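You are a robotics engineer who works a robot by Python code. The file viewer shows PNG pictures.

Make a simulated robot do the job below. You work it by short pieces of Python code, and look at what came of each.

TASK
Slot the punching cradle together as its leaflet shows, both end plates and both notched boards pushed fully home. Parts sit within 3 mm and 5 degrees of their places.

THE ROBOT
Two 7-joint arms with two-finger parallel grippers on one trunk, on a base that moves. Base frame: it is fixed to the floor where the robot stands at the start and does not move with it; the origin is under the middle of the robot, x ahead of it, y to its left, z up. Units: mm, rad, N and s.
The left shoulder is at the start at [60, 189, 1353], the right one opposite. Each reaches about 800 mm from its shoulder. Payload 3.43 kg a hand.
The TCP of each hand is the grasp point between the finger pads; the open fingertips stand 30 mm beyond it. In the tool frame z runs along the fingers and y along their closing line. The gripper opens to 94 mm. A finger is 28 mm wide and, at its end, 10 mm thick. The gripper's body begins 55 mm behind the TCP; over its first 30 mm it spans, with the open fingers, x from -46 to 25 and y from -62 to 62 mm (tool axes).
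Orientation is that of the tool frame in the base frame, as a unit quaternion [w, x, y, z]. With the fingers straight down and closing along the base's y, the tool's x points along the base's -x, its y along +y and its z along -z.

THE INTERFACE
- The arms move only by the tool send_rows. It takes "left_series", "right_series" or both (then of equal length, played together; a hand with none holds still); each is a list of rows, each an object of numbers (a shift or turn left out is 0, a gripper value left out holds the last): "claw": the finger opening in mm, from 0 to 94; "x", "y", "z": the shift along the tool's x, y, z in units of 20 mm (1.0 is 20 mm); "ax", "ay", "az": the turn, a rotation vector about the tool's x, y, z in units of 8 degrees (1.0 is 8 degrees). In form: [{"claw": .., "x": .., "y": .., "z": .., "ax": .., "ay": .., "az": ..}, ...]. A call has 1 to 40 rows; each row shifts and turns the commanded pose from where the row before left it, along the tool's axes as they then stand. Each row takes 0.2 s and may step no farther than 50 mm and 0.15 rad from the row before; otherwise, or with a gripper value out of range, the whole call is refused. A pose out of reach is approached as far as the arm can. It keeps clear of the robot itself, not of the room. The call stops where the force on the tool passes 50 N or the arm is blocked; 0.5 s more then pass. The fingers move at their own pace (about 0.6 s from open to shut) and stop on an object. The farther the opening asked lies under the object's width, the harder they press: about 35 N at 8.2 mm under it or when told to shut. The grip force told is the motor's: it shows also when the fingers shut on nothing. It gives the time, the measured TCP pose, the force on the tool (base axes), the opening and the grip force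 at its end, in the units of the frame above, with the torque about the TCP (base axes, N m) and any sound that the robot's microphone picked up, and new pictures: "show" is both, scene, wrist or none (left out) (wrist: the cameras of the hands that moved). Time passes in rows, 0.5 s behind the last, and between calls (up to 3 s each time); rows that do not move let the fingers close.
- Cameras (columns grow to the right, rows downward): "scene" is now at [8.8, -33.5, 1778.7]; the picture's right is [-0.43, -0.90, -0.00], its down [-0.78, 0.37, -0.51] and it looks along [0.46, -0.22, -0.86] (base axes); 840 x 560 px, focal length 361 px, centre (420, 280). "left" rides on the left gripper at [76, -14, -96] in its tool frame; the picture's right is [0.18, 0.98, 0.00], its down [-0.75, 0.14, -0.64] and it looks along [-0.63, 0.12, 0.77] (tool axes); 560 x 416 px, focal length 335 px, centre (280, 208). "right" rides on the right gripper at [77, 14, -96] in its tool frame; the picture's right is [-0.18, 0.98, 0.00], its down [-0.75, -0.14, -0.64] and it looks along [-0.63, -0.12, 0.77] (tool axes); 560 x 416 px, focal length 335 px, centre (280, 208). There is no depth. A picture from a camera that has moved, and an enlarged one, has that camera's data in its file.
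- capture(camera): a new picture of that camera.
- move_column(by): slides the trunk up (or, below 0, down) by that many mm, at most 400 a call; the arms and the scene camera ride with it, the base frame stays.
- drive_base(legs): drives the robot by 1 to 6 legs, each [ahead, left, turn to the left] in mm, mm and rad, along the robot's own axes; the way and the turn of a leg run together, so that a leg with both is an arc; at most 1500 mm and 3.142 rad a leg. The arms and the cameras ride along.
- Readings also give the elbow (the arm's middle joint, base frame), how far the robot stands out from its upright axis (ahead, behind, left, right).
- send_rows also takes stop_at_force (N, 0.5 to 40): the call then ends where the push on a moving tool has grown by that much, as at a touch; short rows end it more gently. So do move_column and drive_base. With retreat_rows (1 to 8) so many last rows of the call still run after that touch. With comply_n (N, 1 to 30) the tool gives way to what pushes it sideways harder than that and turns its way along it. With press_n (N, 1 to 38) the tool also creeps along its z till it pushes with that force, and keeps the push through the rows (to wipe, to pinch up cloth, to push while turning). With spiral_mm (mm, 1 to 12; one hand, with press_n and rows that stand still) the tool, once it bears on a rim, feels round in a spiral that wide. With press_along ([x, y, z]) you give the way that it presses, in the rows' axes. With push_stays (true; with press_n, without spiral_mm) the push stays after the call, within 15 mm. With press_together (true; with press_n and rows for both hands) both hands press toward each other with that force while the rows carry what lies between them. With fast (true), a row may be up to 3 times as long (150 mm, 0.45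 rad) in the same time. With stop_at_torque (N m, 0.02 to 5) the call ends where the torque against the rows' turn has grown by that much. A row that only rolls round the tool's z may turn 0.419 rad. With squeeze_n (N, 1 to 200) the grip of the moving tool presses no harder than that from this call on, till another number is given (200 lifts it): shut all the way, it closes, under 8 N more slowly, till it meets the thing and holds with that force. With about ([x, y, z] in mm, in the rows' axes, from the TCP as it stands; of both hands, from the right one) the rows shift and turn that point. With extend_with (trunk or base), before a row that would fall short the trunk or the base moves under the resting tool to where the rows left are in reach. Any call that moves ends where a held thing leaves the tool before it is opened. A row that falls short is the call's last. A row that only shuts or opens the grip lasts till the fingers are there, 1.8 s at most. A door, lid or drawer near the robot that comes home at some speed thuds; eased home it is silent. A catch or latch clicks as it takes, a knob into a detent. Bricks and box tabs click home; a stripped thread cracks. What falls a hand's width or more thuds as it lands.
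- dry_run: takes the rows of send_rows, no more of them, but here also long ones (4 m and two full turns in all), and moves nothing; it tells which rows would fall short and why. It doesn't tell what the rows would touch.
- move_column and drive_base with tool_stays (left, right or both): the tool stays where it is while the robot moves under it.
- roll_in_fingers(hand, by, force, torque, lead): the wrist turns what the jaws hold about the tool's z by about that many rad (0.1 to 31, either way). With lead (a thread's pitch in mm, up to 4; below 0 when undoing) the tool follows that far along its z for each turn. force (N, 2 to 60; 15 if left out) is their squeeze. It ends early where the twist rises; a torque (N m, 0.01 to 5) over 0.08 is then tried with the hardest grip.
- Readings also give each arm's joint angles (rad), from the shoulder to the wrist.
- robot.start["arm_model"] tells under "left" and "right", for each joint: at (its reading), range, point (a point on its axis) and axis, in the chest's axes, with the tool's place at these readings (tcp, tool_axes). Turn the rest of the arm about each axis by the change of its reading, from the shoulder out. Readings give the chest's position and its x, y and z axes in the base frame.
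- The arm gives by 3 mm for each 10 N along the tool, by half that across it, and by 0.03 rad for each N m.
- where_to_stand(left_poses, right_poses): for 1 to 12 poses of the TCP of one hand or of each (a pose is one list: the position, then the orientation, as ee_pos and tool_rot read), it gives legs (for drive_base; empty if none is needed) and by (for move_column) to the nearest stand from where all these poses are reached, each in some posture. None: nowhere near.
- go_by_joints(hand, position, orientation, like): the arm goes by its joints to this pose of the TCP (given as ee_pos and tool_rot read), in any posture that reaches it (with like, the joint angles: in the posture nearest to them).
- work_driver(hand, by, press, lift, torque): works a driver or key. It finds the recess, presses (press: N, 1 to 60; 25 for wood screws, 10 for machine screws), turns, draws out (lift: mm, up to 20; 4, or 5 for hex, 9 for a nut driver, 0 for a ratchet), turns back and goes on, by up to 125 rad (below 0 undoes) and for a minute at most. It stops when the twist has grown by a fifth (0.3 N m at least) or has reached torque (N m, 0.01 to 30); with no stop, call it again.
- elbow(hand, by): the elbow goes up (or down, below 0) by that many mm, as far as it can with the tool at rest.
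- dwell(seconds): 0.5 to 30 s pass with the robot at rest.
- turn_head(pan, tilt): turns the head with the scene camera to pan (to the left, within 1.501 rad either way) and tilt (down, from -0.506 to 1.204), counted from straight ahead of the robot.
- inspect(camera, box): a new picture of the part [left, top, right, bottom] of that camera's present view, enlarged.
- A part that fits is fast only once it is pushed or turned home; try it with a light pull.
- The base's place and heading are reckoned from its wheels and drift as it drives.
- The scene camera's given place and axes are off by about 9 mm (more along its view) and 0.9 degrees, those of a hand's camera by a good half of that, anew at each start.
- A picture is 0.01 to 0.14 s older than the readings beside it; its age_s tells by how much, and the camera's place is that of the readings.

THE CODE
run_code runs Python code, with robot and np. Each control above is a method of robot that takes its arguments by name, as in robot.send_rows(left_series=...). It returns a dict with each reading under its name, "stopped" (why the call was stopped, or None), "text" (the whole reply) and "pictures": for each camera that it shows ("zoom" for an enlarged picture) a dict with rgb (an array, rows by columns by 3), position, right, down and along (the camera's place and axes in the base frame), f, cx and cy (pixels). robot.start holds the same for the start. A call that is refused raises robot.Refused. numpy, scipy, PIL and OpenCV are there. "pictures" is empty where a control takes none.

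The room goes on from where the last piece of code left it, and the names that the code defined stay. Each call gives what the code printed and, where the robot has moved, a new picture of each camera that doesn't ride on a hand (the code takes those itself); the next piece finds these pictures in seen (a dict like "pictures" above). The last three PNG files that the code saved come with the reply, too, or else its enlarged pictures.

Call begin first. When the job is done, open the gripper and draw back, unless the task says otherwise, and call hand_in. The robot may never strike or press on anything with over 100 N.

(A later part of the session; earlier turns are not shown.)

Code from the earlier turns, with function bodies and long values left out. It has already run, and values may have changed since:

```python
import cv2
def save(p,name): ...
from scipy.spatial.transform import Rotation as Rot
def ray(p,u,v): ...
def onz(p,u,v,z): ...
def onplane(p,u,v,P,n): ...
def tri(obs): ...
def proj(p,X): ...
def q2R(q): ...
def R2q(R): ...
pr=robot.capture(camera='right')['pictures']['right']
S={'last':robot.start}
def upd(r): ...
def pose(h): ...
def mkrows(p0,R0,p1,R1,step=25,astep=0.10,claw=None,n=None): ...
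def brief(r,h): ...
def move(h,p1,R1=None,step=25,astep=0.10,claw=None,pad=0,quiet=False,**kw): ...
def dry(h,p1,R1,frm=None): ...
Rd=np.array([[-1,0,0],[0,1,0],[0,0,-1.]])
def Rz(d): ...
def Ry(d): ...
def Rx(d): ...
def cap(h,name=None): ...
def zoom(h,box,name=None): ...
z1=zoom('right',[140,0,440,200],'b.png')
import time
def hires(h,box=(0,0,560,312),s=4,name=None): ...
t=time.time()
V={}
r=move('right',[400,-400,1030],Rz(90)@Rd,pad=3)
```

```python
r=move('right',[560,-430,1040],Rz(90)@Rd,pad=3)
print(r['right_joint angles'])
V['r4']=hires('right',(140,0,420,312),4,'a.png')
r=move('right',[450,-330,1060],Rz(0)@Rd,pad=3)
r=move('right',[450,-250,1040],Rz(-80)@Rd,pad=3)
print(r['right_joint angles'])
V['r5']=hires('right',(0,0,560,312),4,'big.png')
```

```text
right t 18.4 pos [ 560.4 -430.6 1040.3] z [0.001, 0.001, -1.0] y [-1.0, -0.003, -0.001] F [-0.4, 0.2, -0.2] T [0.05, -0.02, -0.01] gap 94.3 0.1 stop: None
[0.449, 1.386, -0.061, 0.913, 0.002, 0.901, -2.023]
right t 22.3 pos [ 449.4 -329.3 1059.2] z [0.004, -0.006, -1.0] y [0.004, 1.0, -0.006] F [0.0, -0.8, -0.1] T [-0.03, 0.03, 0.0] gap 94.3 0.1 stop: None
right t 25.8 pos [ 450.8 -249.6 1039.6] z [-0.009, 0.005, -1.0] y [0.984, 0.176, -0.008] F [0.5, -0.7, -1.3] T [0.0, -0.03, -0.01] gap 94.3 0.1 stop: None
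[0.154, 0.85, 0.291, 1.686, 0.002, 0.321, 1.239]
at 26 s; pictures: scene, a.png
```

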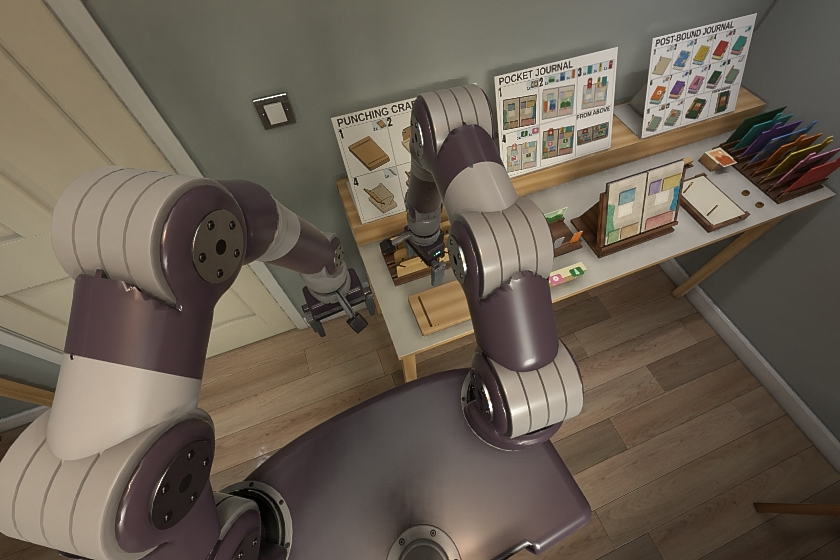

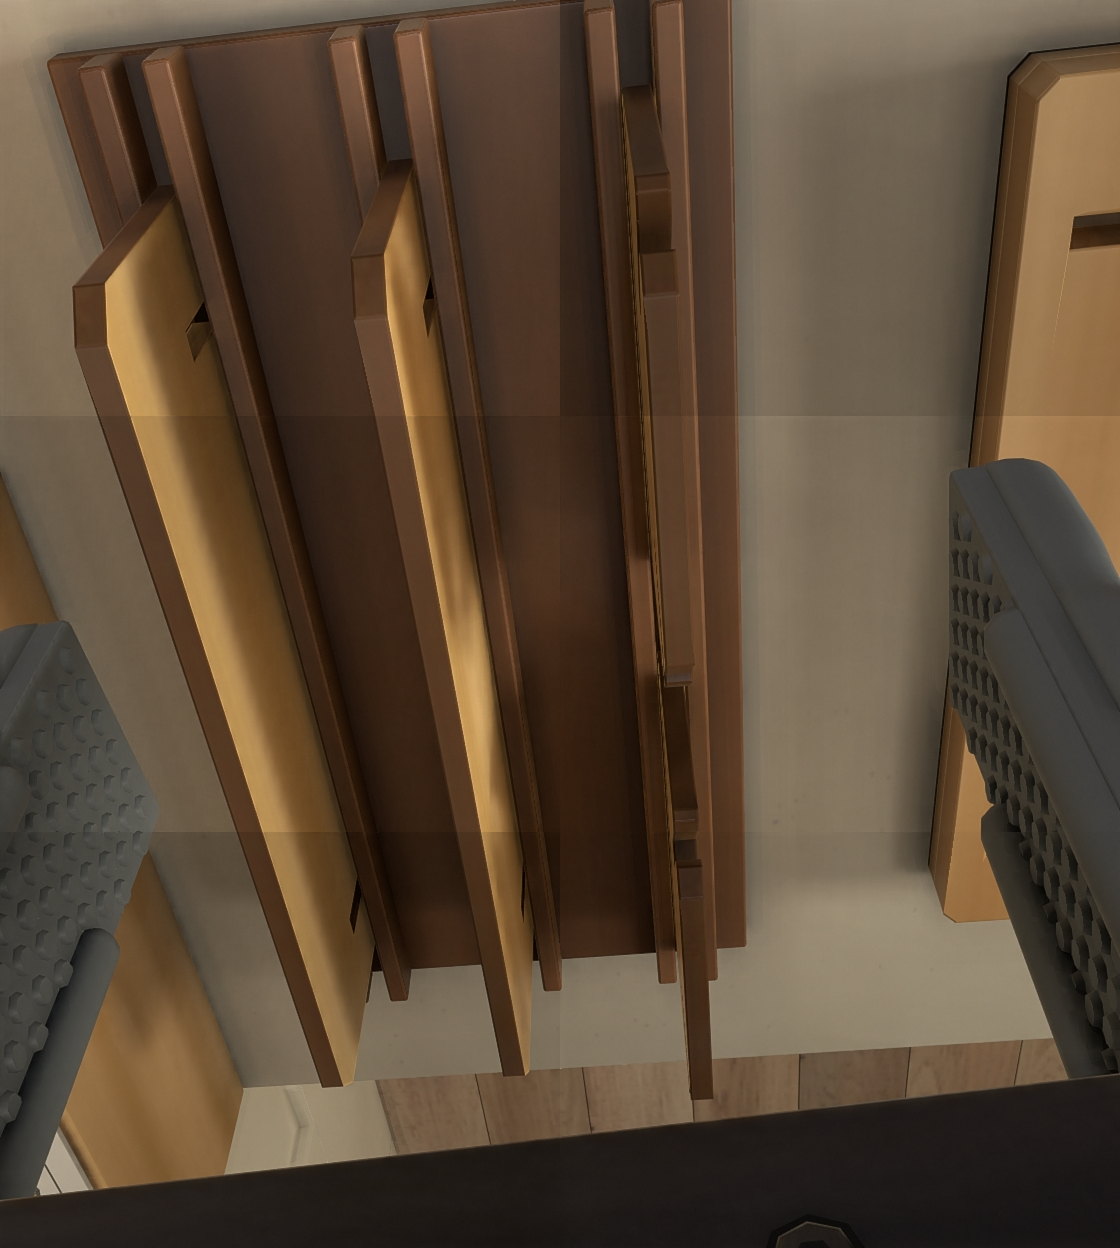

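View /workdir/runs/start0/big.png

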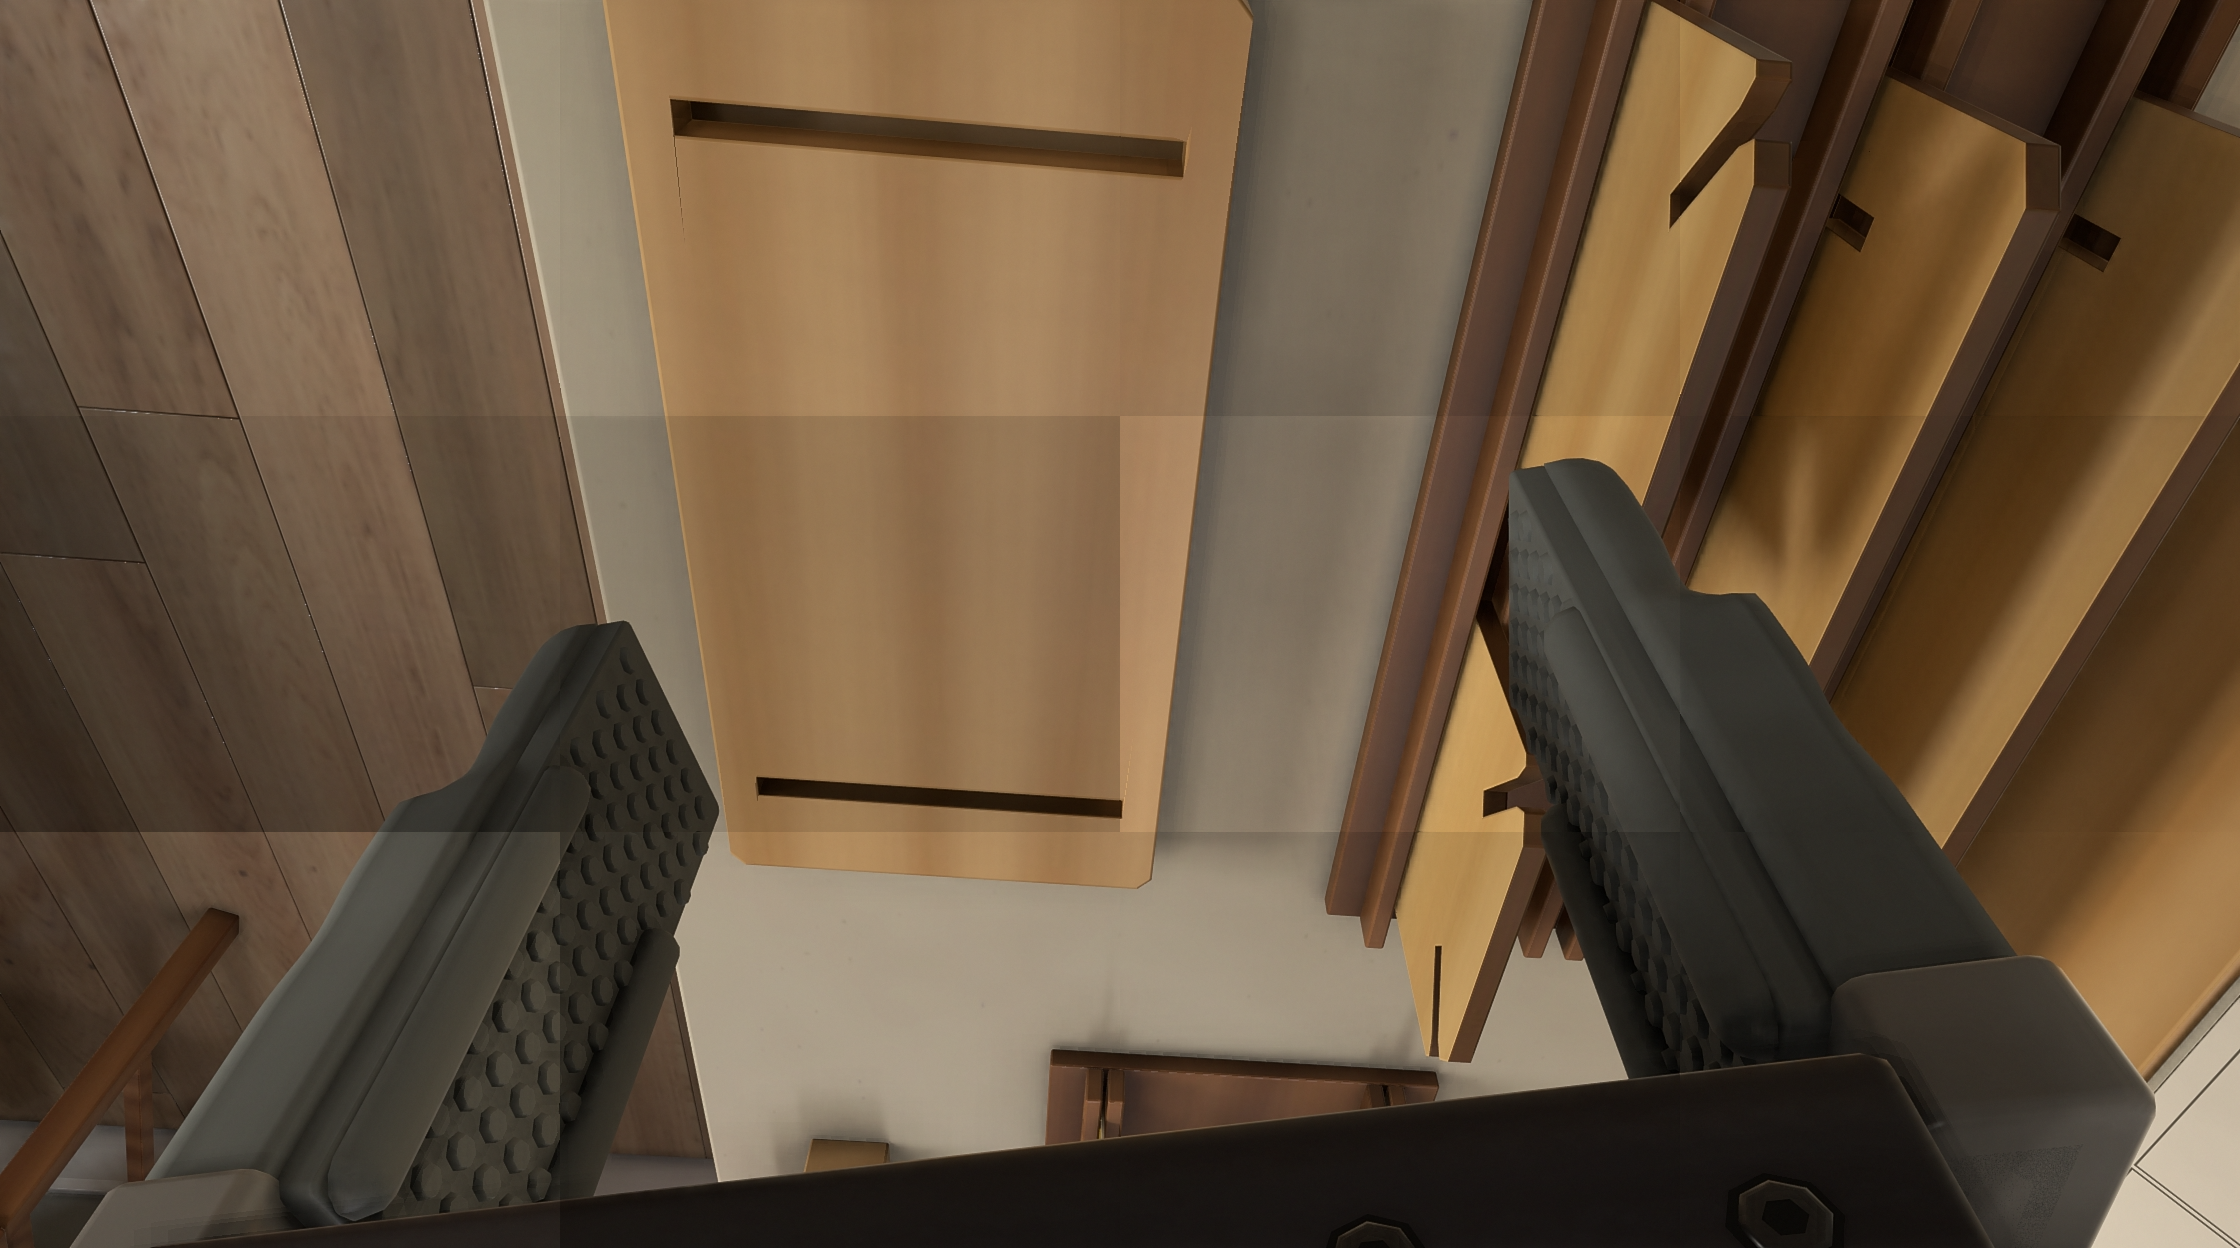

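```python
from scipy.optimize import least_squares
OB={
'r1':dict(Rfo=(70,162),Rfi=(102,159),Lfi=(920,58),Lfo=(955,54),Aml=(154,609),Amu=(170,621),Apl=(378,586),Apu=(358,602),Apt=(415,682),Apc=(437,659),Aph=(484,628),Bml=(736,549),Bmu=(758,561),Bmt=(708,653),Bmc=(681,637),Bmh=(635,613),b1ml=(157,797),b1mu=(179,818)),
'r2':dict(Rno=(114,141),Rni=(147,138),Rfo=(226,626),Rfi=(254,623),Lni=(973,41),Lno=(1009,37)),
'r3':dict(Rfo=(841,226),Rfi=(849,260),Rno=(1359,171),Rni=(1356,206),Lfi=(982,859),Lfo=(985,876),Lni=(1349,831),Lno=(1348,849),Aml=(335,299),Amu=(336,335),Amt=(214,308),Amc=(214,262),Amh=(213,183),Apl=(458,561),Apu=(440,553),Aph=(474,707),Amtb=(179,311)),
'r4':dict(Rfo=(1073,216),Rfi=(1069,251),b1ml=(384,256),b1mu=(387,317),Amt=(678,291),Amc=(675,249),Amh=(669,173),Amtb=(644,295),b1pu=(524,1075),b1pub=(503,1076),b2np_o=(355,934),b2np_i=(349,921)),
'r5':dict(Lno=(670,97),Lni=(674,135),Lfo=(1187,141),Lfi=(1184,178),Rni=(756,777),Rno=(758,796),Rfi=(1123,800),Rfo=(1122,818),Apl=(1484,790),Apu=(1483,817),Amu=(1442,946),Aml=(1435,946),b1pu=(2026,209),b1pub=(2060,211),b2np_o=(2121,238),b2np_i=(2104,272)),
}
def camR(p): return np.array([p['right'],p['down'],p['along']]).T
def corr(p,he,dv=np.zeros(6)):
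    q=dict(p);R=camR(p)
    pos=np.array(p['position'])+R@he[:3]; R2=R@Rot.from_rotvec(he[3:]).as_matrix()
    tp=p['tool'][0]; D=Rot.from_rotvec(dv[3:]).as_matrix()
    pos=tp+dv[:3]+D@(pos-tp);R2=D@R2
    q['position']=pos;q['right'],q['down'],q['along']=R2.T
    return q
def bundle(OB,sp=0.6,sr=0.003,verbose=True):
    vs=list(OB);names=sorted({n for v in vs for n in OB[v] if sum(n in OB[w] for w in vs)>1})
    X0=np.array([tri([(V[v],*OB[v][n]) for v in vs if n in OB[v]])[0] for n in names])
    def unpack(x): return {'right':x[:6],'left':x[6:12]},x[12:12+6*len(vs)].reshape(-1,6),x[12+6*len(vs):].reshape(-1,3)
    def res(x,lab=None):
        he,dv,X=unpack(x);o=[]
        for i,v in enumerate(vs):
            q=corr(V[v],he[V[v]['hand']],dv[i])
            for n,uv in OB[v].items():
                if n in names:
                    e=proj(q,X[names.index(n)])-uv;o+=list(e/1.2)
                    if lab is not None: lab.append((v,n,e))
        for h in he:o+=list(he[h][:3]/4)+list(he[h][3:]/0.008)
        o+=list((dv[:,:3]/sp).ravel())+list((dv[:,3:]/sr).ravel())
        return np.array(o)
    x0=np.r_[np.zeros(12+6*len(vs)),X0.ravel()]
    sc=np.r_[np.tile([1,1,1,.003,.003,.003],2+len(vs)),np.ones(X0.size)]
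    s=least_squares(res,x0,loss='soft_l1',x_scale=sc)
    he,dv,X=unpack(s.x);lab=[];res(s.x,lab)
    if verbose:
        for h in he:print(h,he[h][:3],np.degrees(he[h][3:]))
        for v,d in zip(vs,dv):print(v,d[:3],np.degrees(d[3:]))
        print('rms',np.sqrt(np.mean([e@e for _,_,e in lab])),[(v,n,e) for v,n,e in lab if np.linalg.norm(e)>2.5])
    return he,dict(zip(vs,dv)),dict(zip(names,X))
HE,DV,P=bundle(OB)
for n in P:print(n,P[n])
print(V['r1']['right'].tolist(),V['r1']['position'].tolist())
```

```text
right [ 5.45 -0.78 -6.04] [-0.04 -0.2   0.03]
left [-0.  0.  0.] [0. 0. 0.]
r1 [ 0.06  0.13 -0.44] [ 0.08  0.03 -0.05]
r2 [ 0.28 -0.2  -0.08] [-0.05 -0.05  0.01]
r3 [-0.05 -0.16  1.09] [ 0.03 -0.02 -0.03]
r4 [-0.17  0.05  0.  ] [-0.01 -0.01  0.03]
r5 [-0.1   0.18 -0.1 ] [0.03 0.02 0.04]
rms 0.5090798237363225 []
Amc [ 534.85 -437.64  908.54]
Amh [ 534.06 -446.96  899.24]
Aml [ 536.03 -422.89  881.63]
Amt [ 535.36 -432.41  913.81]
Amtb [ 540.95 -432.99  914.12]
Amu [ 536.3  -418.15  886.56]
Aph [ 543.11 -345.    898.96]
Apl [ 540.63 -369.62  881.57]
Apu [ 540.14 -374.08  886.5 ]
Lfi [ 465.47 -239.23  844.47]
Lfo [ 466.16 -232.44  844.2 ]
Lni [ 362.36 -230.37  844.15]
Lno [ 363.01 -223.56  843.88]
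Rfi [ 451.55 -402.29  844.03]
Rfo [ 451.06 -409.05  843.78]
Rni [ 348.59 -393.74  843.94]
Rno [ 347.8  -400.32  844.41]
b1ml [ 584.94 -441.71  895.62]
b1mu [ 585.44 -434.2   904.02]
b1pu [ 602.78 -230.65  904.37]
b1pub [ 608.56 -231.05  904.21]
b2np_i [ 650.7  -254.73  859.73]
b2np_o [ 651.32 -248.38  859.08]
[0.1808, 0.9827, 0.0402] [345.3, -304.9, 1119.0]
at 26 s; pictures: none, as the robot has not moved
```

```python
C={v:corr(V[v],HE['right'],DV[v]) for v in OB}
def toolcam(p,he=None):
    q=corr(p,HE[p['hand']] if he is None else he);tp,R=p['tool'];q=dict(q)
    q['position']=R.T@(q['position']-tp)
    for k in('right','down','along'):q[k]=R.T@q[k]
    return q
for he in (HE['right'],np.zeros(6)):
    tc=toolcam(V['r3'],he);print(tc['position'])
    for uv,y in [((1510,474),47.15),((1510,700),47.15),((627,622),-47.15),((719,810),-47.15)]:
        print(onplane(tc,*uv,[0,y,0],[0,1,0]))
ang=np.radians(-4.95); ex=np.array([np.cos(ang),np.sin(ang),0]);ey=np.array([-np.sin(ang),np.cos(ang),0]);ez=np.array([0,0,1.])
def loc(X,O=np.zeros(3)): X=np.array(X)-O; return np.array([X@ex,X@ey,X[2]])
for n in P:print(n,loc(P[n]))
A0=P['Aml']
print('B',[loc(onplane(C['r1'],*OB['r1'][n],A0,ex)) for n in ['Bml','Bmu','Bmt','Bmc','Bmh']])
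print('B',[loc(onplane(C['r5'],*uv,A0,ex)) for uv in [(1670,194),(1670,229),(1754,186),(1754,140),(1756,59),(1756,77),(1741,109)]])
print('A',[loc(onplane(C['r3'],*uv,A0,ex)) for uv in [(213,183),(213,200),(241,230),(335,299),(336,335),(238,267),(214,262),(214,308),(371,100)]])
print('b1',[loc(onplane(C['r5'],*uv,P['b1pu'],ex)) for uv in [(2026,143),(2026,209),(1874,217),(1861,252)]])
print('b1',[loc(onplane(C['r4'],*uv,P['b1pu'],ex)) for uv in [(423,304),(429,338)]])
print('b2',[loc(onplane(C['r4'],*uv,P['b2np_i'],ex)) for uv in [(106,284),(108,346),(186,331),(194,363),(343,1086)]])
print('b2 top',[loc(onz(C['r4'],*uv,904.2)) for uv in [(75,348),(108,346),(343,1086),(321,1086)]])
print('b1 top',[loc(onz(C['r4'],*uv,904.2)) for uv in [(355,320),(387,317),(524,1075),(503,1076)]])
print('table corner',tri([(C['r3'],1462,1038),(C['r4'],1462,1038)][:1]+[(pr,461,43)]))
```

```text
[ 78.23  20.55 -98.85]
[14.38 47.15 24.64]
[-13.08  47.15  24.93]
[ 12.85 -47.15  28.19]
[-14.07 -47.15  28.08]
[ 74.83  14.38 -94.73]
[-2.31 47.15 54.68]
[-35.25  47.15  54.62]
[ 14.84 -47.15  21.75]
[ -9.89 -47.15  21.78]
Amc [ 570.61 -389.86  908.54]
Amh [ 570.63 -399.21  899.24]
Aml [ 570.52 -375.06  881.63]
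Amt [ 570.67 -384.6   913.81]
Amtb [ 576.29 -384.7   914.12]
Amu [ 570.38 -370.32  886.56]
Aph [ 570.86 -296.85  898.96]
Apl [ 570.5  -321.59  881.57]
Apu [ 570.4  -326.08  886.5 ]
Lfi [ 484.38 -198.18  844.47]
Lfo [ 484.48 -191.35  844.2 ]
Lni [ 380.89 -198.25  844.15]
Lno [ 380.95 -191.41  843.88]
Rfi [ 484.58 -361.82  844.03]
Rfo [ 484.67 -368.6   843.78]
Rni [ 381.26 -362.19  843.94]
Rno [ 381.05 -368.81  844.41]
b1ml [ 620.87 -389.59  895.62]
b1mu [ 620.72 -382.06  904.02]
b1pu [ 620.43 -177.78  904.37]
b1pub [ 626.23 -177.68  904.21]
b2np_i [ 670.25 -197.63  859.73]
b2np_o [ 670.33 -191.25  859.08]
B [array([ 570.52, -238.25,  881.82]), array([ 570.52, -233.85,  886.7 ]), array([ 570.52, -248.22,  914.5 ]), array([ 570.52, -253.48,  908.78]), array([ 570.52, -262.85,  899.72])]
B [array([ 570.52, -185.35,  880.77]), array([ 570.52, -189.94,  885.86]), array([ 570.52, -175.79,  913.74]), array([ 570.52, -170.45,  908.03]), array([ 570.52, -160.81,  898.6 ]), array([ 570.52, -162.93,  900.87]), array([ 570.52, -167.82,  899.22])]
A [array([ 570.52, -399.25,  899.41]), array([ 570.52, -397.25,  901.46]), array([ 570.52, -391.76,  898.26]), array([ 570.52, -375.06,  881.68]), array([ 570.52, -370.21,  886.37]), array([ 570.52, -387.54,  903.57]), array([ 570.52, -389.91,  908.67]), array([ 570.52, -384.56,  914.14]), array([ 570.52, -399.2 ,  840.91])]
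b1 [array([ 620.43, -169.65,  896.22]), array([ 620.43, -177.79,  904.34]), array([ 620.43, -191.34,  858.65]), array([ 620.43, -197.83,  859.14])]
b1 [array([ 620.43, -368.82,  858.55]), array([ 620.43, -361.5 ,  857.76])]
b2 [array([ 670.25, -390.28,  897.4 ]), array([ 670.25, -382.3 ,  905.63]), array([ 670.25, -368.64,  860.02]), array([ 670.25, -362.1 ,  860.59]), array([ 670.25, -178.42,  904.91])]
b2 top [array([ 676.72, -382.05,  904.2 ]), array([ 670.79, -381.83,  904.2 ]), array([ 670.52, -177.57,  904.2 ]), array([ 676.53, -178.14,  904.2 ])]
b1 top [array([ 626.45, -382.07,  904.2 ]), array([ 620.8 , -382.04,  904.2 ]), array([ 620.54, -177.54,  904.2 ]), array([ 626.28, -177.66,  904.2 ])]
table corner (array([ 330.02, -118.08,  827.31]), [1.11, 1.11])
at 26 s; pictures: none, as the robot has not moved
```

```python
def W(x,y,z): return x*ex+y*ey+z*ez
YAW=-4.95
Rpick=Rz(90+YAW)@Rd; Rput=Rz(YAW)@Rd
def err(h,p1,R1):
    p,R=pose(h); return loc(p-p1), np.degrees(loc(Rot.from_matrix(R@R1.T).as_rotvec()))
r=move('right',[450,-330,1040],Rput,pad=0,claw=30)
tgt=W(573.4,-348.05,975)
r=move('right',tgt+[0,0,30],Rpick,pad=0)
r=move('right',tgt,Rpick,pad=3,quiet=True);print(err('right',tgt,Rpick))
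for i in range(3):
    r=upd(robot.send_rows(right_series=[{}]*3));print('still',err('right',tgt,Rpick))
for i in range(5):
    r=move('right',tgt,Rpick,pad=3,quiet=True);print('corr',err('right',tgt,Rpick),r['right_joint angles'],r['chest position'])
for d in [0.5,0.5,0.5,-0.5,-0.5,-0.5]:
    r=upd(robot.send_rows(right_series=[{'y':d/20}]+[{}]*3));print('y',d,err('right',tgt,Rpick))
```

```text
right t 29.2 pos [ 450.  -330.7 1039.7] z [0.002, -0.0, -1.0] y [0.086, 0.996, 0.0] F [0.0, 0.9, 0.5] T [-0.01, -0.03, -0.02] gap 29.7 0.0 stop: None
right t 33.1 pos [ 540.1 -398.7 1004.6] z [-0.003, 0.0, -1.0] y [-0.996, 0.089, 0.003] F [0.1, -0.4, 1.2] T [0.02, -0.02, -0.01] gap 29.7 0.1 stop: None
(array([-0.31,  2.11,  0.7 ]), array([-0.01,  0.16, -0.32]))
still (array([-0.51,  2.09,  0.7 ]), array([-0.01,  0.16, -0.32]))
still (array([-0.51,  2.09,  0.6 ]), array([-0.01,  0.16, -0.32]))
still (array([-0.51,  2.09,  0.6 ]), array([-0.01,  0.16, -0.32]))
corr (array([ 1.46,  1.36, -0.4 ]), array([-0.15, -0.33,  0.17])) [0.405, 1.389, 0.084, 0.956, 0.0, 0.703, -1.892] [2.7, -1.3, 1354.2]
corr (array([ 0.16, -1.06,  0.8 ]), array([0.15, 0.17, 0.01])) [0.41, 1.395, 0.079, 0.948, 0.002, 0.723, -1.899] [2.7, -1.3, 1354.2]
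corr (array([-1.08,  1.64,  0.2 ]), array([-0.08, -0.08,  0.17])) [0.407, 1.386, 0.087, 0.962, 0.002, 0.702, -1.895] [2.7, -1.3, 1354.2]
corr (array([-0.55, -3.23,  0.1 ]), array([-0.08, -0.08,  0.17])) [0.41, 1.393, 0.082, 0.953, 0.002, 0.709, -1.899] [2.7, -1.3, 1354.2]
corr (array([ 0.25,  1.46, -0.2 ]), array([ 0.09, -0.24, -0.32])) [0.403, 1.395, 0.082, 0.951, 0.003, 0.709, -1.885] [2.7, -1.4, 1354.2]
y 0.5 (array([ 0.24,  1.55, -0.1 ]), array([ 0.09, -0.24, -0.32]))
y 0.5 (array([-0.29,  0.71, -1.5 ]), array([ 0.17, -0.15, -0.32]))
y 0.5 (array([-1.32,  1.02, -0.5 ]), array([ 0.17, -0.15, -0.32]))
y -0.5 (array([-1.32,  1.02, -0.4 ]), array([ 0.09, -0.24, -0.32]))
y -0.5 (array([0.95, 2.62, 0.7 ]), array([ 0.09, -0.24, -0.32]))
y -0.5 (array([0.85, 2.61, 0.6 ]), array([ 0.09, -0.24, -0.32]))
at 46 s; pictures: scene
```

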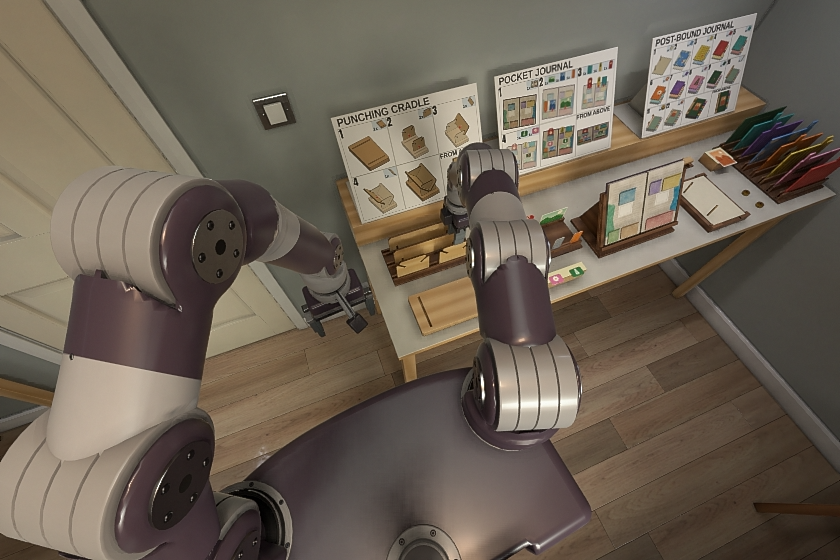

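```python
box=[210,20,350,124]
def gray(p): return cv2.cvtColor(np.asarray(p['rgb']),cv2.COLOR_RGB2GRAY).astype(np.float32)
z0=zoom('right',box,'a.png');c0=corr(z0,HE['right'])
Xf=P['Amt'];uv0=proj(c0,Xf);print(uv0)
def track(z0,z1,uv,w=45):
    u,v=int(uv[0]),int(uv[1]);T=gray(z0)[v-w:v+w,u-w:u+w]
    m=cv2.matchTemplate(gray(z1),T,cv2.TM_CCOEFF_NORMED);_,_,_,l=cv2.minMaxLoc(m)
    return np.array([l[0]+w-u,l[1]+w-v])
for d in [0.5,0.5,0.5,0.5,-0.5,-0.5,-0.5,-0.5]:
    r=upd(robot.send_rows(right_series=[{'y':d/20}]+[{}]*3))
    z=zoom('right',box);c=corr(z,HE['right'])
    print(d,err('right',tgt,Rpick),'pred',proj(c,Xf)-uv0,'seen',track(z0,z,uv0))
```

```text
[204.54 127.67]
0.5 (array([0.85, 2.61, 0.6 ]), array([ 0.09, -0.24, -0.32])) pred [0. 0.] seen [0 0]
0.5 (array([-0.45,  1.39, -0.5 ]), array([ 0.17, -0.15, -0.32])) pred [-17.12  -9.56] seen [-5  4]
0.5 (array([-0.45,  1.39, -0.5 ]), array([ 0.09, -0.24, -0.32])) pred [-17.12  -9.56] seen [-5  4]
0.5 (array([-1.47,  1.61,  0.  ]), array([ 0.17, -0.15, -0.32])) pred [-24.86   3.13] seen [-10   4]
-0.5 (array([-0.07,  2.73, -0.2 ]), array([ 0.09, -0.24, -0.32])) pred [-11.46   3.8 ] seen [-5  1]
-0.5 (array([-0.17,  2.72, -0.2 ]), array([ 0.09, -0.24, -0.32])) pred [-12.48   4.14] seen [-6  1]
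-0.5 (array([-0.17,  2.72, -0.2 ]), array([ 0.09, -0.24, -0.32])) pred [-12.29   3.92] seen [-6  0]
-0.5 (array([ 0.78,  2.2 , -0.8 ]), array([ 0.09, -0.24, -0.32])) pred [-4.77 10.8 ] seen [5 4]
at 54 s; pictures: scene, a.png
```

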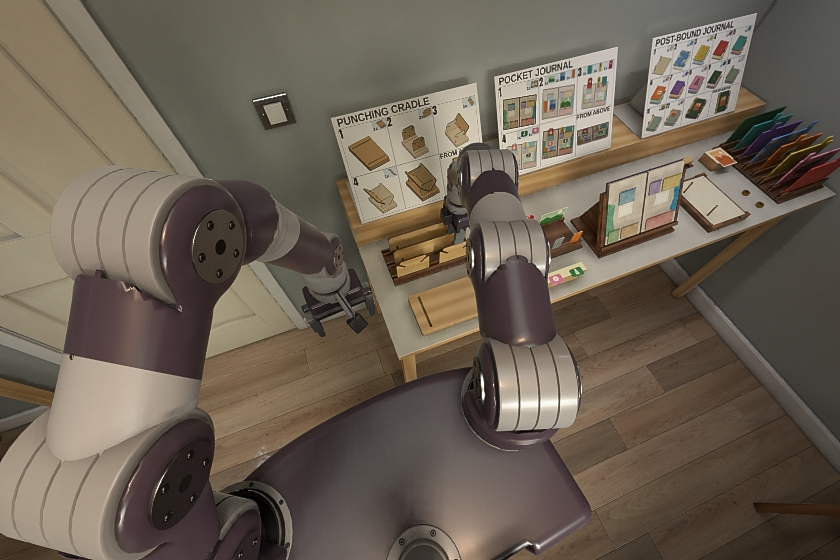

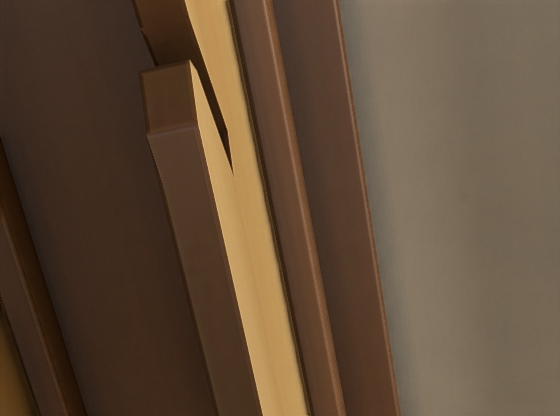

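```python
EST={h:pose(h) for h in('left','right')}; NE={'left':1,'right':1}
def applyrows(p,R,rows):
    for w in rows:
        p=p+R@np.array([w.get(k,0) for k in 'xyz'])*20
        R=R@Rot.from_rotvec(np.array([w.get(k,0) for k in('ax','ay','az')])*np.radians(8)).as_matrix()
    return p,R
def reset(h): EST[h]=pose(h);NE[h]=1
def fuse(h):
    p,R=EST[h];pm,Rm=pose(h);dr=Rot.from_matrix(Rm@R.T).as_rotvec()
    if np.linalg.norm(pm-p)>7 or np.linalg.norm(dr)>0.04: print('  (est reset',pm-p,np.degrees(dr),')');reset(h);return
    NE[h]=min(NE[h]+1,5);k=1/NE[h]
    EST[h]=(p+k*(pm-p),Rot.from_rotvec(k*dr).as_matrix()@R)
def send(h,rows,nofuse=False,**kw):
    r=upd(robot.send_rows(**{h+'_series':rows},**kw))
    if r['stopped'] or any(k in kw for k in('press_n','comply_n','spiral_mm','about')): reset(h)
    else:
        EST[h]=applyrows(*EST[h],rows)
        if not nofuse: fuse(h)
    return r
def extra(r):
    known=('clock','left_','right_','trunk travel','robot x','stands out','chest','head pan','right joints allow','left joints allow')
    return [l for l in r['text'].split('\n') if not l.startswith(known)]
def rep(r,h):
    p,R=pose(h)
    print(h,'t',r['clock'],'loc',loc(p),'F',loc(r[h+'_force']),'T',loc(r[h+'_ft_torque']),'gap',r[h+'_finger_gap'],r[h+'_gripper_force'],'stop:',r['stopped'],extra(r))
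def go(h,p1,R1=None,step=25,astep=0.10,claw=None,pad=2,quiet=False,n=None,**kw):
    p0,R0=EST[h]
    if R1 is None:R1=R0
    rows=mkrows(p0,R0,np.array(p1,float),R1,step,astep,claw,n)+[{}]*pad
    for i in range(0,len(rows),40):
        r=send(h,rows[i:i+40],**kw)
        if r['stopped']: break
    if not quiet: rep(r,h)
    return r
def rel(h,d,**kw): return go(h,EST[h][0]+np.array(d,float),**kw)
def claw(h,c,n=3,**kw):
    r=send(h,[{'claw':c}]+[{}]*n,nofuse=True,**kw);rep(r,h);return r
r=go('right',W(573.4,-348.05,955),Rpick,step=10)
r=go('right',W(573.4,-348.05,899),Rpick,step=5,stop_at_force=8)
print(err('right',W(573.4,-348.05,899),Rpick))
V['g1']=hires('right',(140,0,420,312),2,'a.png')
```

```text
right t 54.4 loc [ 571.41 -347.49  955.1 ] F [-0.46 -0.44 -0.6 ] T [-0.    0.01 -0.03] gap 29.7 0.1 stop: None []
right t 57.4 loc [ 574.06 -347.86  897.8 ] F [-0.17 -0.32 -0.1 ] T [-0.02 -0.01  0.  ] gap 29.7 0.1 stop: None []
(array([ 0.66,  0.19, -1.2 ]), array([0.16, 0.01, 0.17]))
at 57 s; pictures: scene, a.png
```

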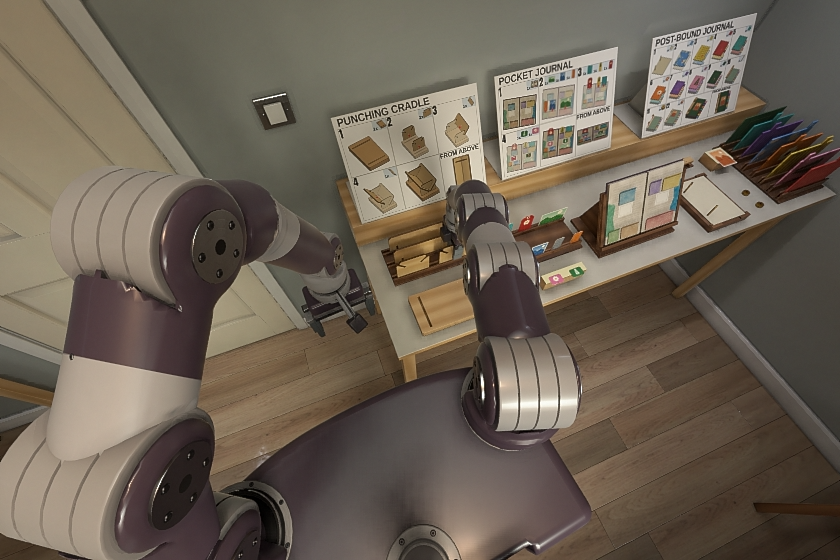

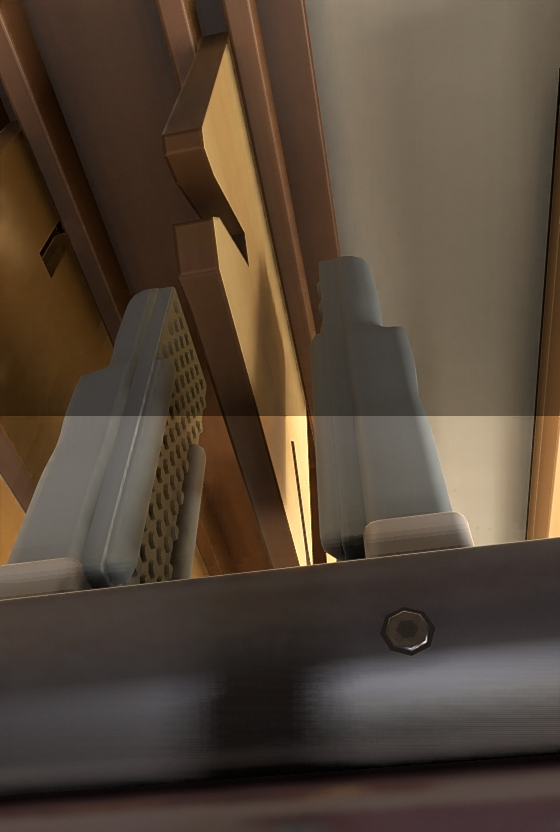

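```python
tc=toolcam(V['g1'])
for uv in [(218,269),(213,216),(201,130)]: print(onplane(tc,*uv,[0,2.9,0],[0,1,0]))
r=claw('right',14,2)
r=claw('right',0,5)
V['g2']=hires('right',(140,0,420,312),2,'a.png')
```

```text
[ 35.37   2.9  -13.57]
[40.46  2.9  -6.66]
[50.25  2.9   1.79]
right t 58.4 loc [ 575.91 -348.41  898.8 ] F [ 0.54 -0.45 -0.3 ] T [-0.    0.01  0.01] gap 14.0 0.0 stop: None []
right t 60.0 loc [ 575.44 -348.75  899.1 ] F [-1.32  0.19 -0.3 ] T [-0.01  0.03  0.04] gap 9.6 35.1 stop: None []
at 60 s; pictures: scene, a.png
```

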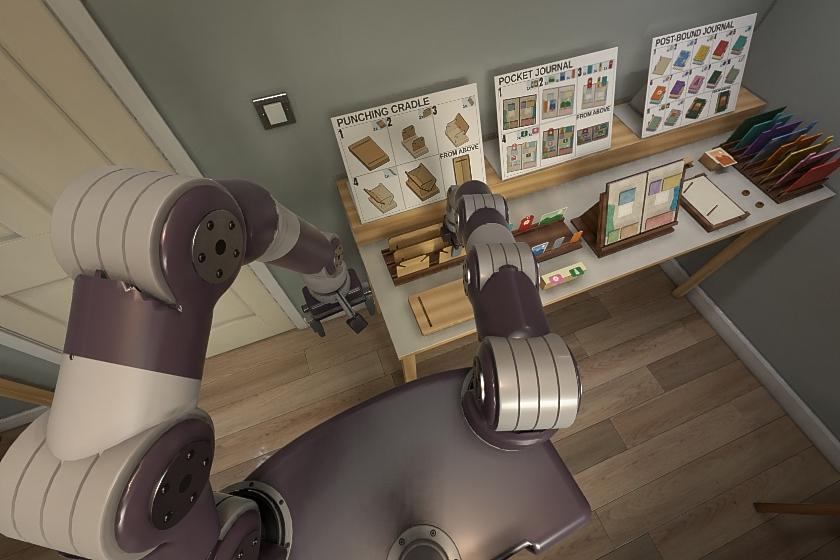

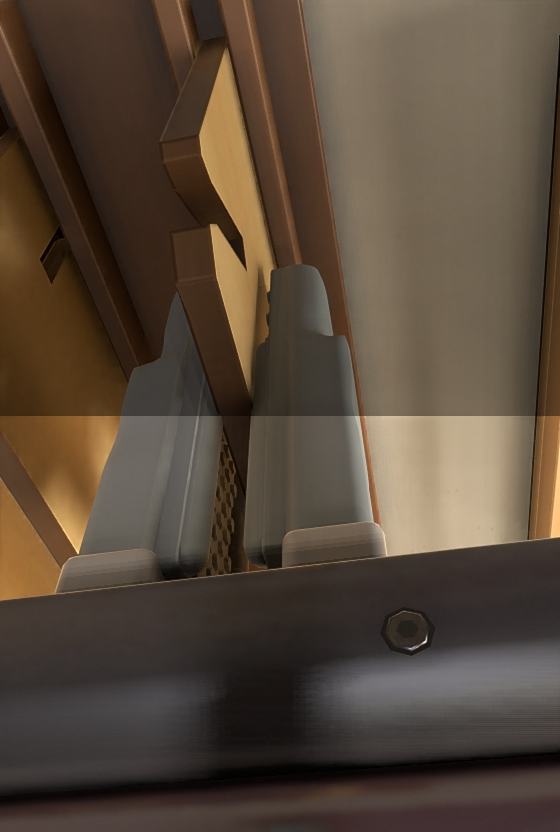

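```python
r=rel('right',[0,0,25],step=4,stop_at_force=10)
r=rel('right',[0,0,85],step=12)
V['g3']=hires('right',(210,0,350,208),4,'a.png')
```

```text
right t 62.0 loc [ 574.85 -347.7   924.3 ] F [ 0.42 -0.26 -0.5 ] T [0.01 0.01 0.  ] gap 9.6 34.8 stop: None []
right t 64.2 loc [ 574.84 -349.9  1009.1 ] F [ 0.24 -0.48 -0.8 ] T [0.01 0.03 0.  ] gap 9.6 35.0 stop: None []
at 64 s; pictures: scene, a.png
```

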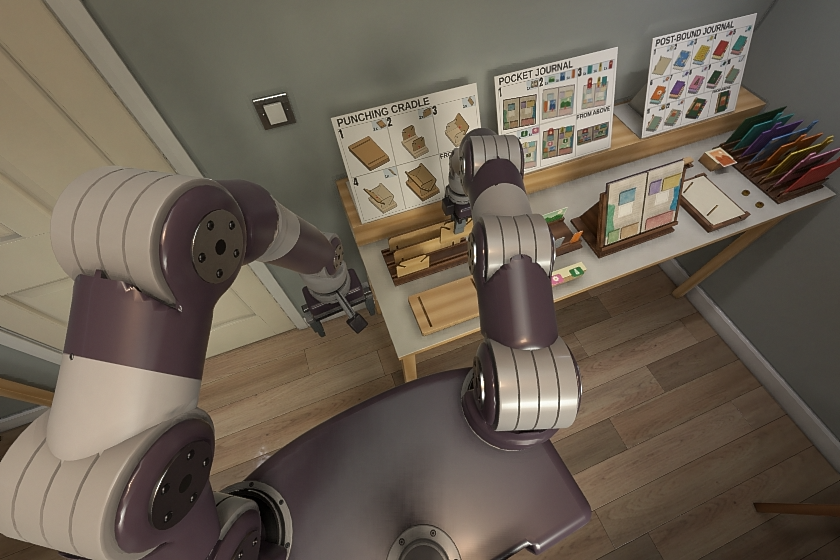

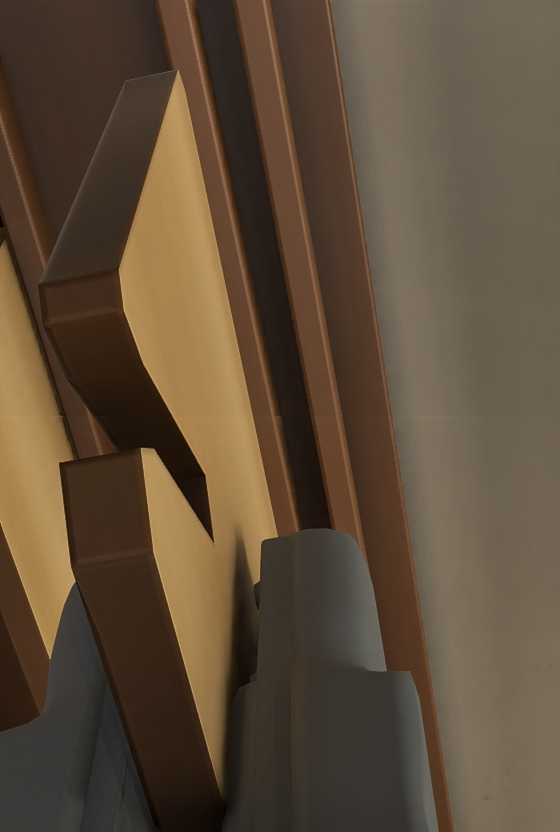

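```python
r=go('right',W(432.8,-365.35,1010),Rput)
r=go('right',W(432.8,-365.35,945),Rput,step=12)
RL=Rz(YAW)@Rx(-35)@Rz(-90)@Rd
reset('left')
dry('left',W(432.8,-190,985),RL)
```

```text
right t 67.9 loc [ 433.14 -365.39 1010.3 ] F [-0.01  0.1  -0.6 ] T [ 0.01 -0.02  0.  ] gap 9.6 34.7 stop: None []
right t 69.5 loc [ 433.76 -366.74  946.5 ] F [-0.02  0.2  -0.9 ] T [-0.03 -0.02  0.01] gap 9.6 35.3 stop: None []
every row is in reach
at 70 s; pictures: scene
```

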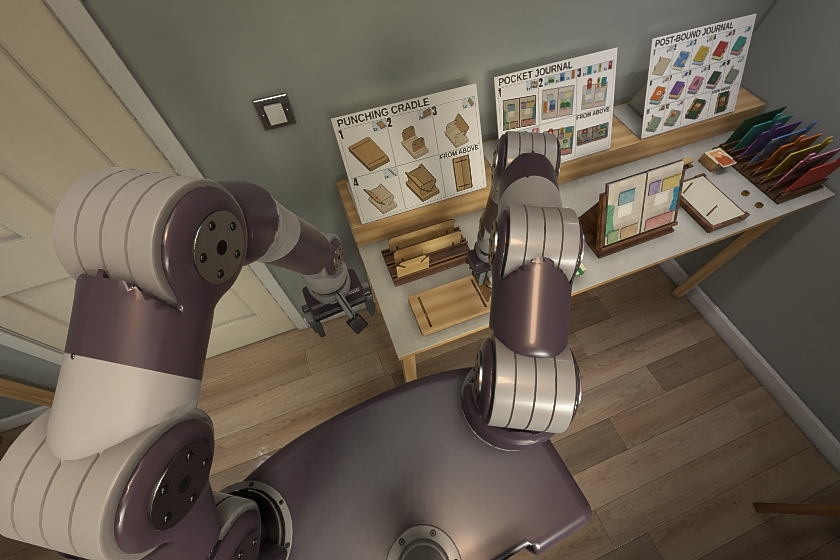

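```python
r=go('left',W(432.8,-100,1040),RL)
r=go('left',W(432.8,-200,975),RL,step=15,stop_at_force=10)
print(r['left_joint angles'])
cap('left','a.png')
V['l1']=hires('left',(140,0,420,208),4,'b.png')
V['h1']=hires('right',(210,0,350,208),4,'c.png')
```

```text
left t 74.4 loc [ 430.98  -98.18 1041.4 ] F [-0.24  0.48  0.4 ] T [ 0.03  0.01 -0.04] gap 93.9 0.1 stop: None []
left t 79.7 loc [ 431.37 -200.02  975.7 ] F [ 0.02 -0.2   0.1 ] T [-0.03  0.02 -0.04] gap 93.9 0.0 stop: None []
[-0.705, 1.11, 0.927, 0.382, 1.011, 0.578, -1.784]
at 80 s; pictures: scene, a.png, b.png, c.png
```

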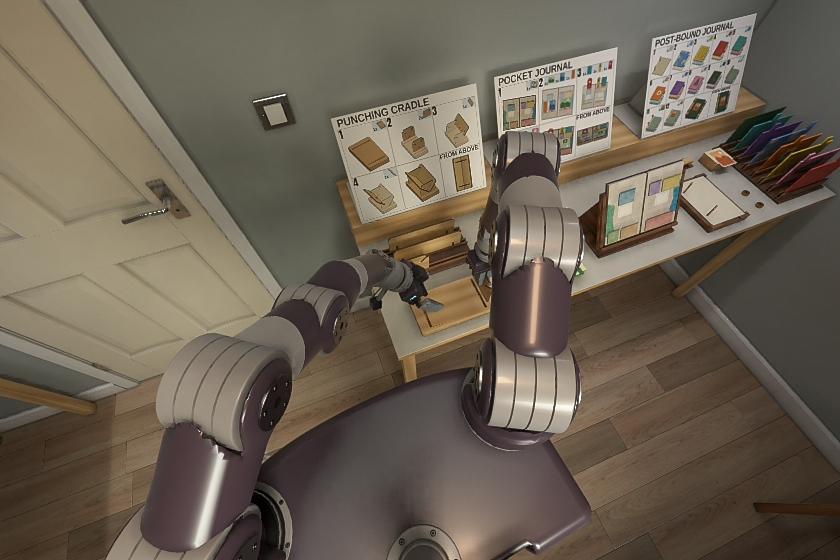

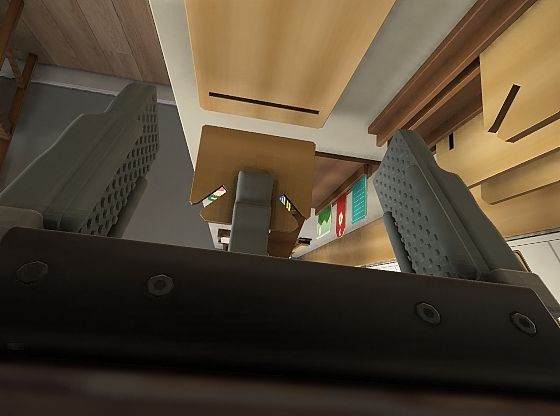

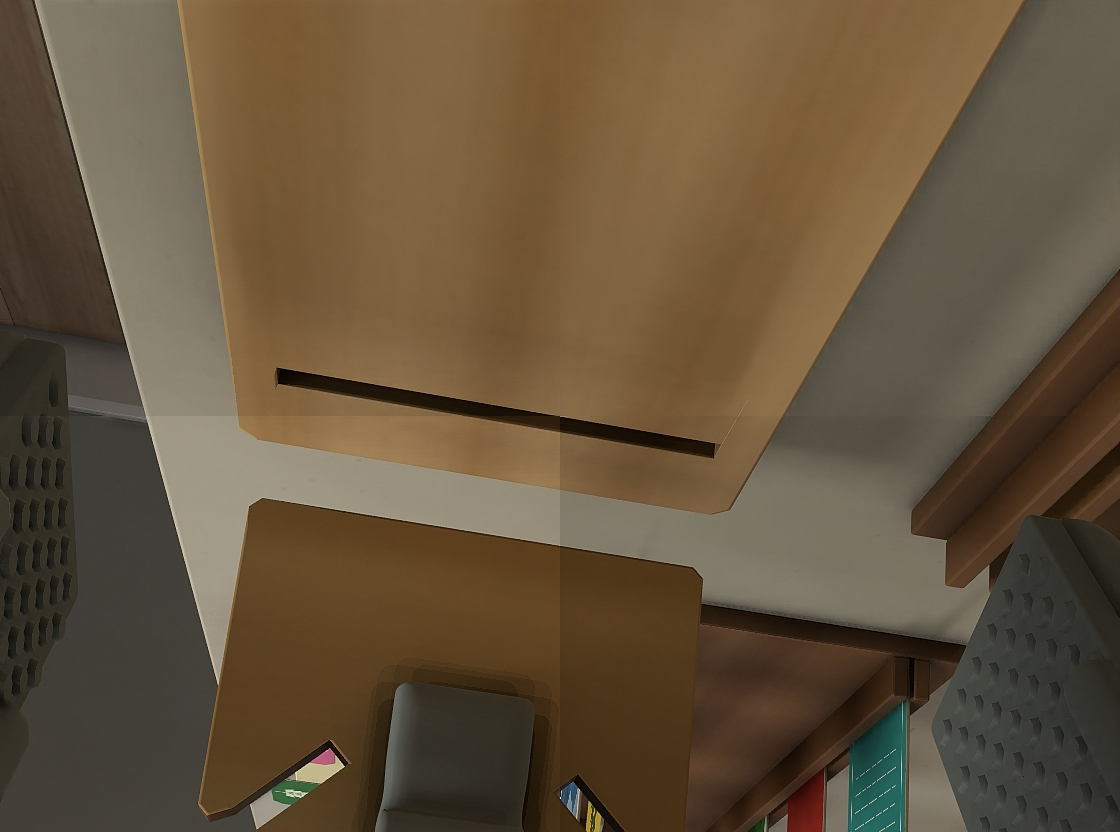

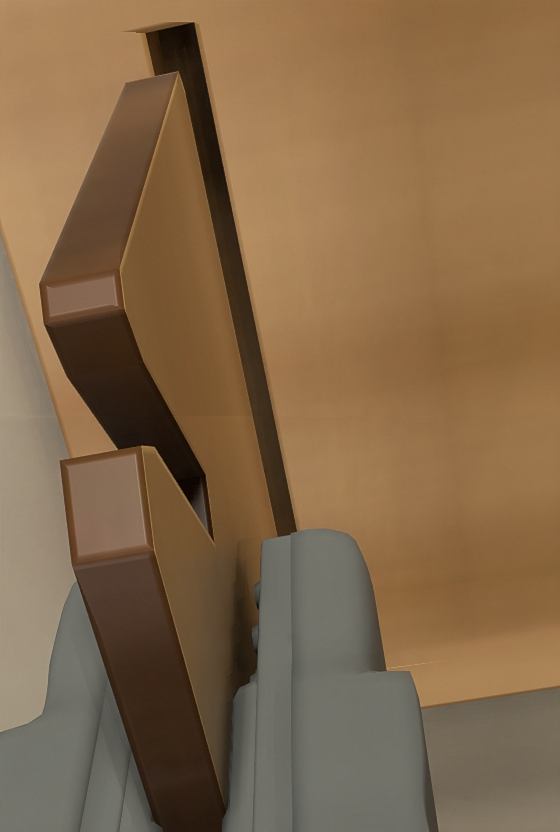

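```python
tc=toolcam(V['h1'])
for uv in [(178,72),(121,267),(124,300),(205,473),(214,543),(153,447),(153,553)]: print(onplane(tc,*uv,[0,2.9,0],[0,1,0]))
for uv in [(126,82),(39,284),(61,460),(73,566)]: print(onplane(tc,*uv,[0,-2.9,0],[0,1,0]))
c=corr(V['h1'],HE['right'])
print('slot by right',loc(onz(c,146,32,844)),loc(onz(c,195,22,844)))
p,R=EST['right'];print('est',loc(p),np.degrees(loc(Rot.from_matrix(R@Rput.T).as_rotvec())))
l=V['l1']
print('slot by left',[loc(onz(l,*uv,844)) for uv in [(277,368),(275,385),(718,443),(714,458)]])
print('plate by left',[loc(onplane(l,*uv,W(0,-362.5,0),ey)) for uv in [(250,506),(263,498),(693,567),(702,578),(331,739),(350,764),(578,774),(554,793)]])
```

```text
[50.68  2.9  84.61]
[50.78  2.9  10.12]
[49.    2.9   7.66]
[24.49  2.9  28.28]
[19.31  2.9  22.99]
[38.51  2.9   3.55]
[35.05  2.9  -7.9 ]
[51.66 -2.9  79.53]
[51.89 -2.9   5.99]
[41.82 -2.9  -3.67]
[36.05 -2.9  -9.74]
slot by right [ 380.81 -368.64  844.  ] [ 380.91 -362.05  844.  ]
est [ 432.99 -365.63  945.3 ] [-0.    0.02 -0.02]
slot by left [array([ 378.58, -341.14,  844.  ]), array([ 377.81, -347.79,  844.  ]), array([ 476.08, -339.73,  844.  ]), array([ 476.83, -345.93,  844.  ])]
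plate by left [array([ 374.99, -362.5 ,  866.34]), array([ 377.5 , -362.5 ,  863.85]), array([ 477.62, -362.5 ,  863.17]), array([ 479.98, -362.5 ,  865.6 ]), array([ 400.85, -362.5 ,  918.24]), array([ 405.7 , -362.5 ,  923.26]), array([ 455.56, -362.5 ,  917.99]), array([ 450.67, -362.5 ,  923.16])]
at 80 s; pictures: none, as the robot has not moved
```

```python
print('r3',[loc(onz(C['r3'],*uv,844)) for uv in [(762,105),(778,81),(1394,10),(1414,36),(962,933),(979,943),(1369,916),(1384,905)]])
print('r5',[loc(onz(C['r5'],*uv,844)) for uv in [(730,852),(747,864),(1137,888),(1152,879),(1253,20)]])
print('r1',[loc(onz(C['r1'],*uv,844)) for uv in [(1062,96),(1088,73)]])
print('rack',tri([(C['r1'],9,433),(C['r5'],1326,900)]),tri([(C['r1'],15,503),(C['r5'],1365,946)]))
V['l1b']=hires('left',(420,0,560,208),4,'a.png')
```

```text
r3 [array([ 494.71, -391.53,  844.  ]), array([ 490.59, -395.23,  844.  ]), array([ 374.97, -395.51,  844.  ]), array([ 371.14, -390.95,  844.  ]), array([ 495.18, -169.14,  844.  ]), array([ 490.84, -164.52,  844.  ]), array([ 374.75, -164.7 ,  844.  ]), array([ 370.49, -168.75,  844.  ])]
r5 [array([ 370.71, -390.99,  844.  ]), array([ 375.23, -395.3 ,  844.  ]), array([ 491.11, -394.91,  844.  ]), array([ 495.26, -390.93,  844.  ]), array([ 494.84, -169.38,  844.  ])]
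r1 [array([ 495.06, -168.7 ,  844.  ]), array([ 491.21, -164.36,  844.  ])]
rack (array([ 517.04, -461.48,  824.04]), [2.1, 2.1]) (array([ 526.15, -461.09,  843.39]), [0.38, 0.38])
at 80 s; pictures: a.png
```

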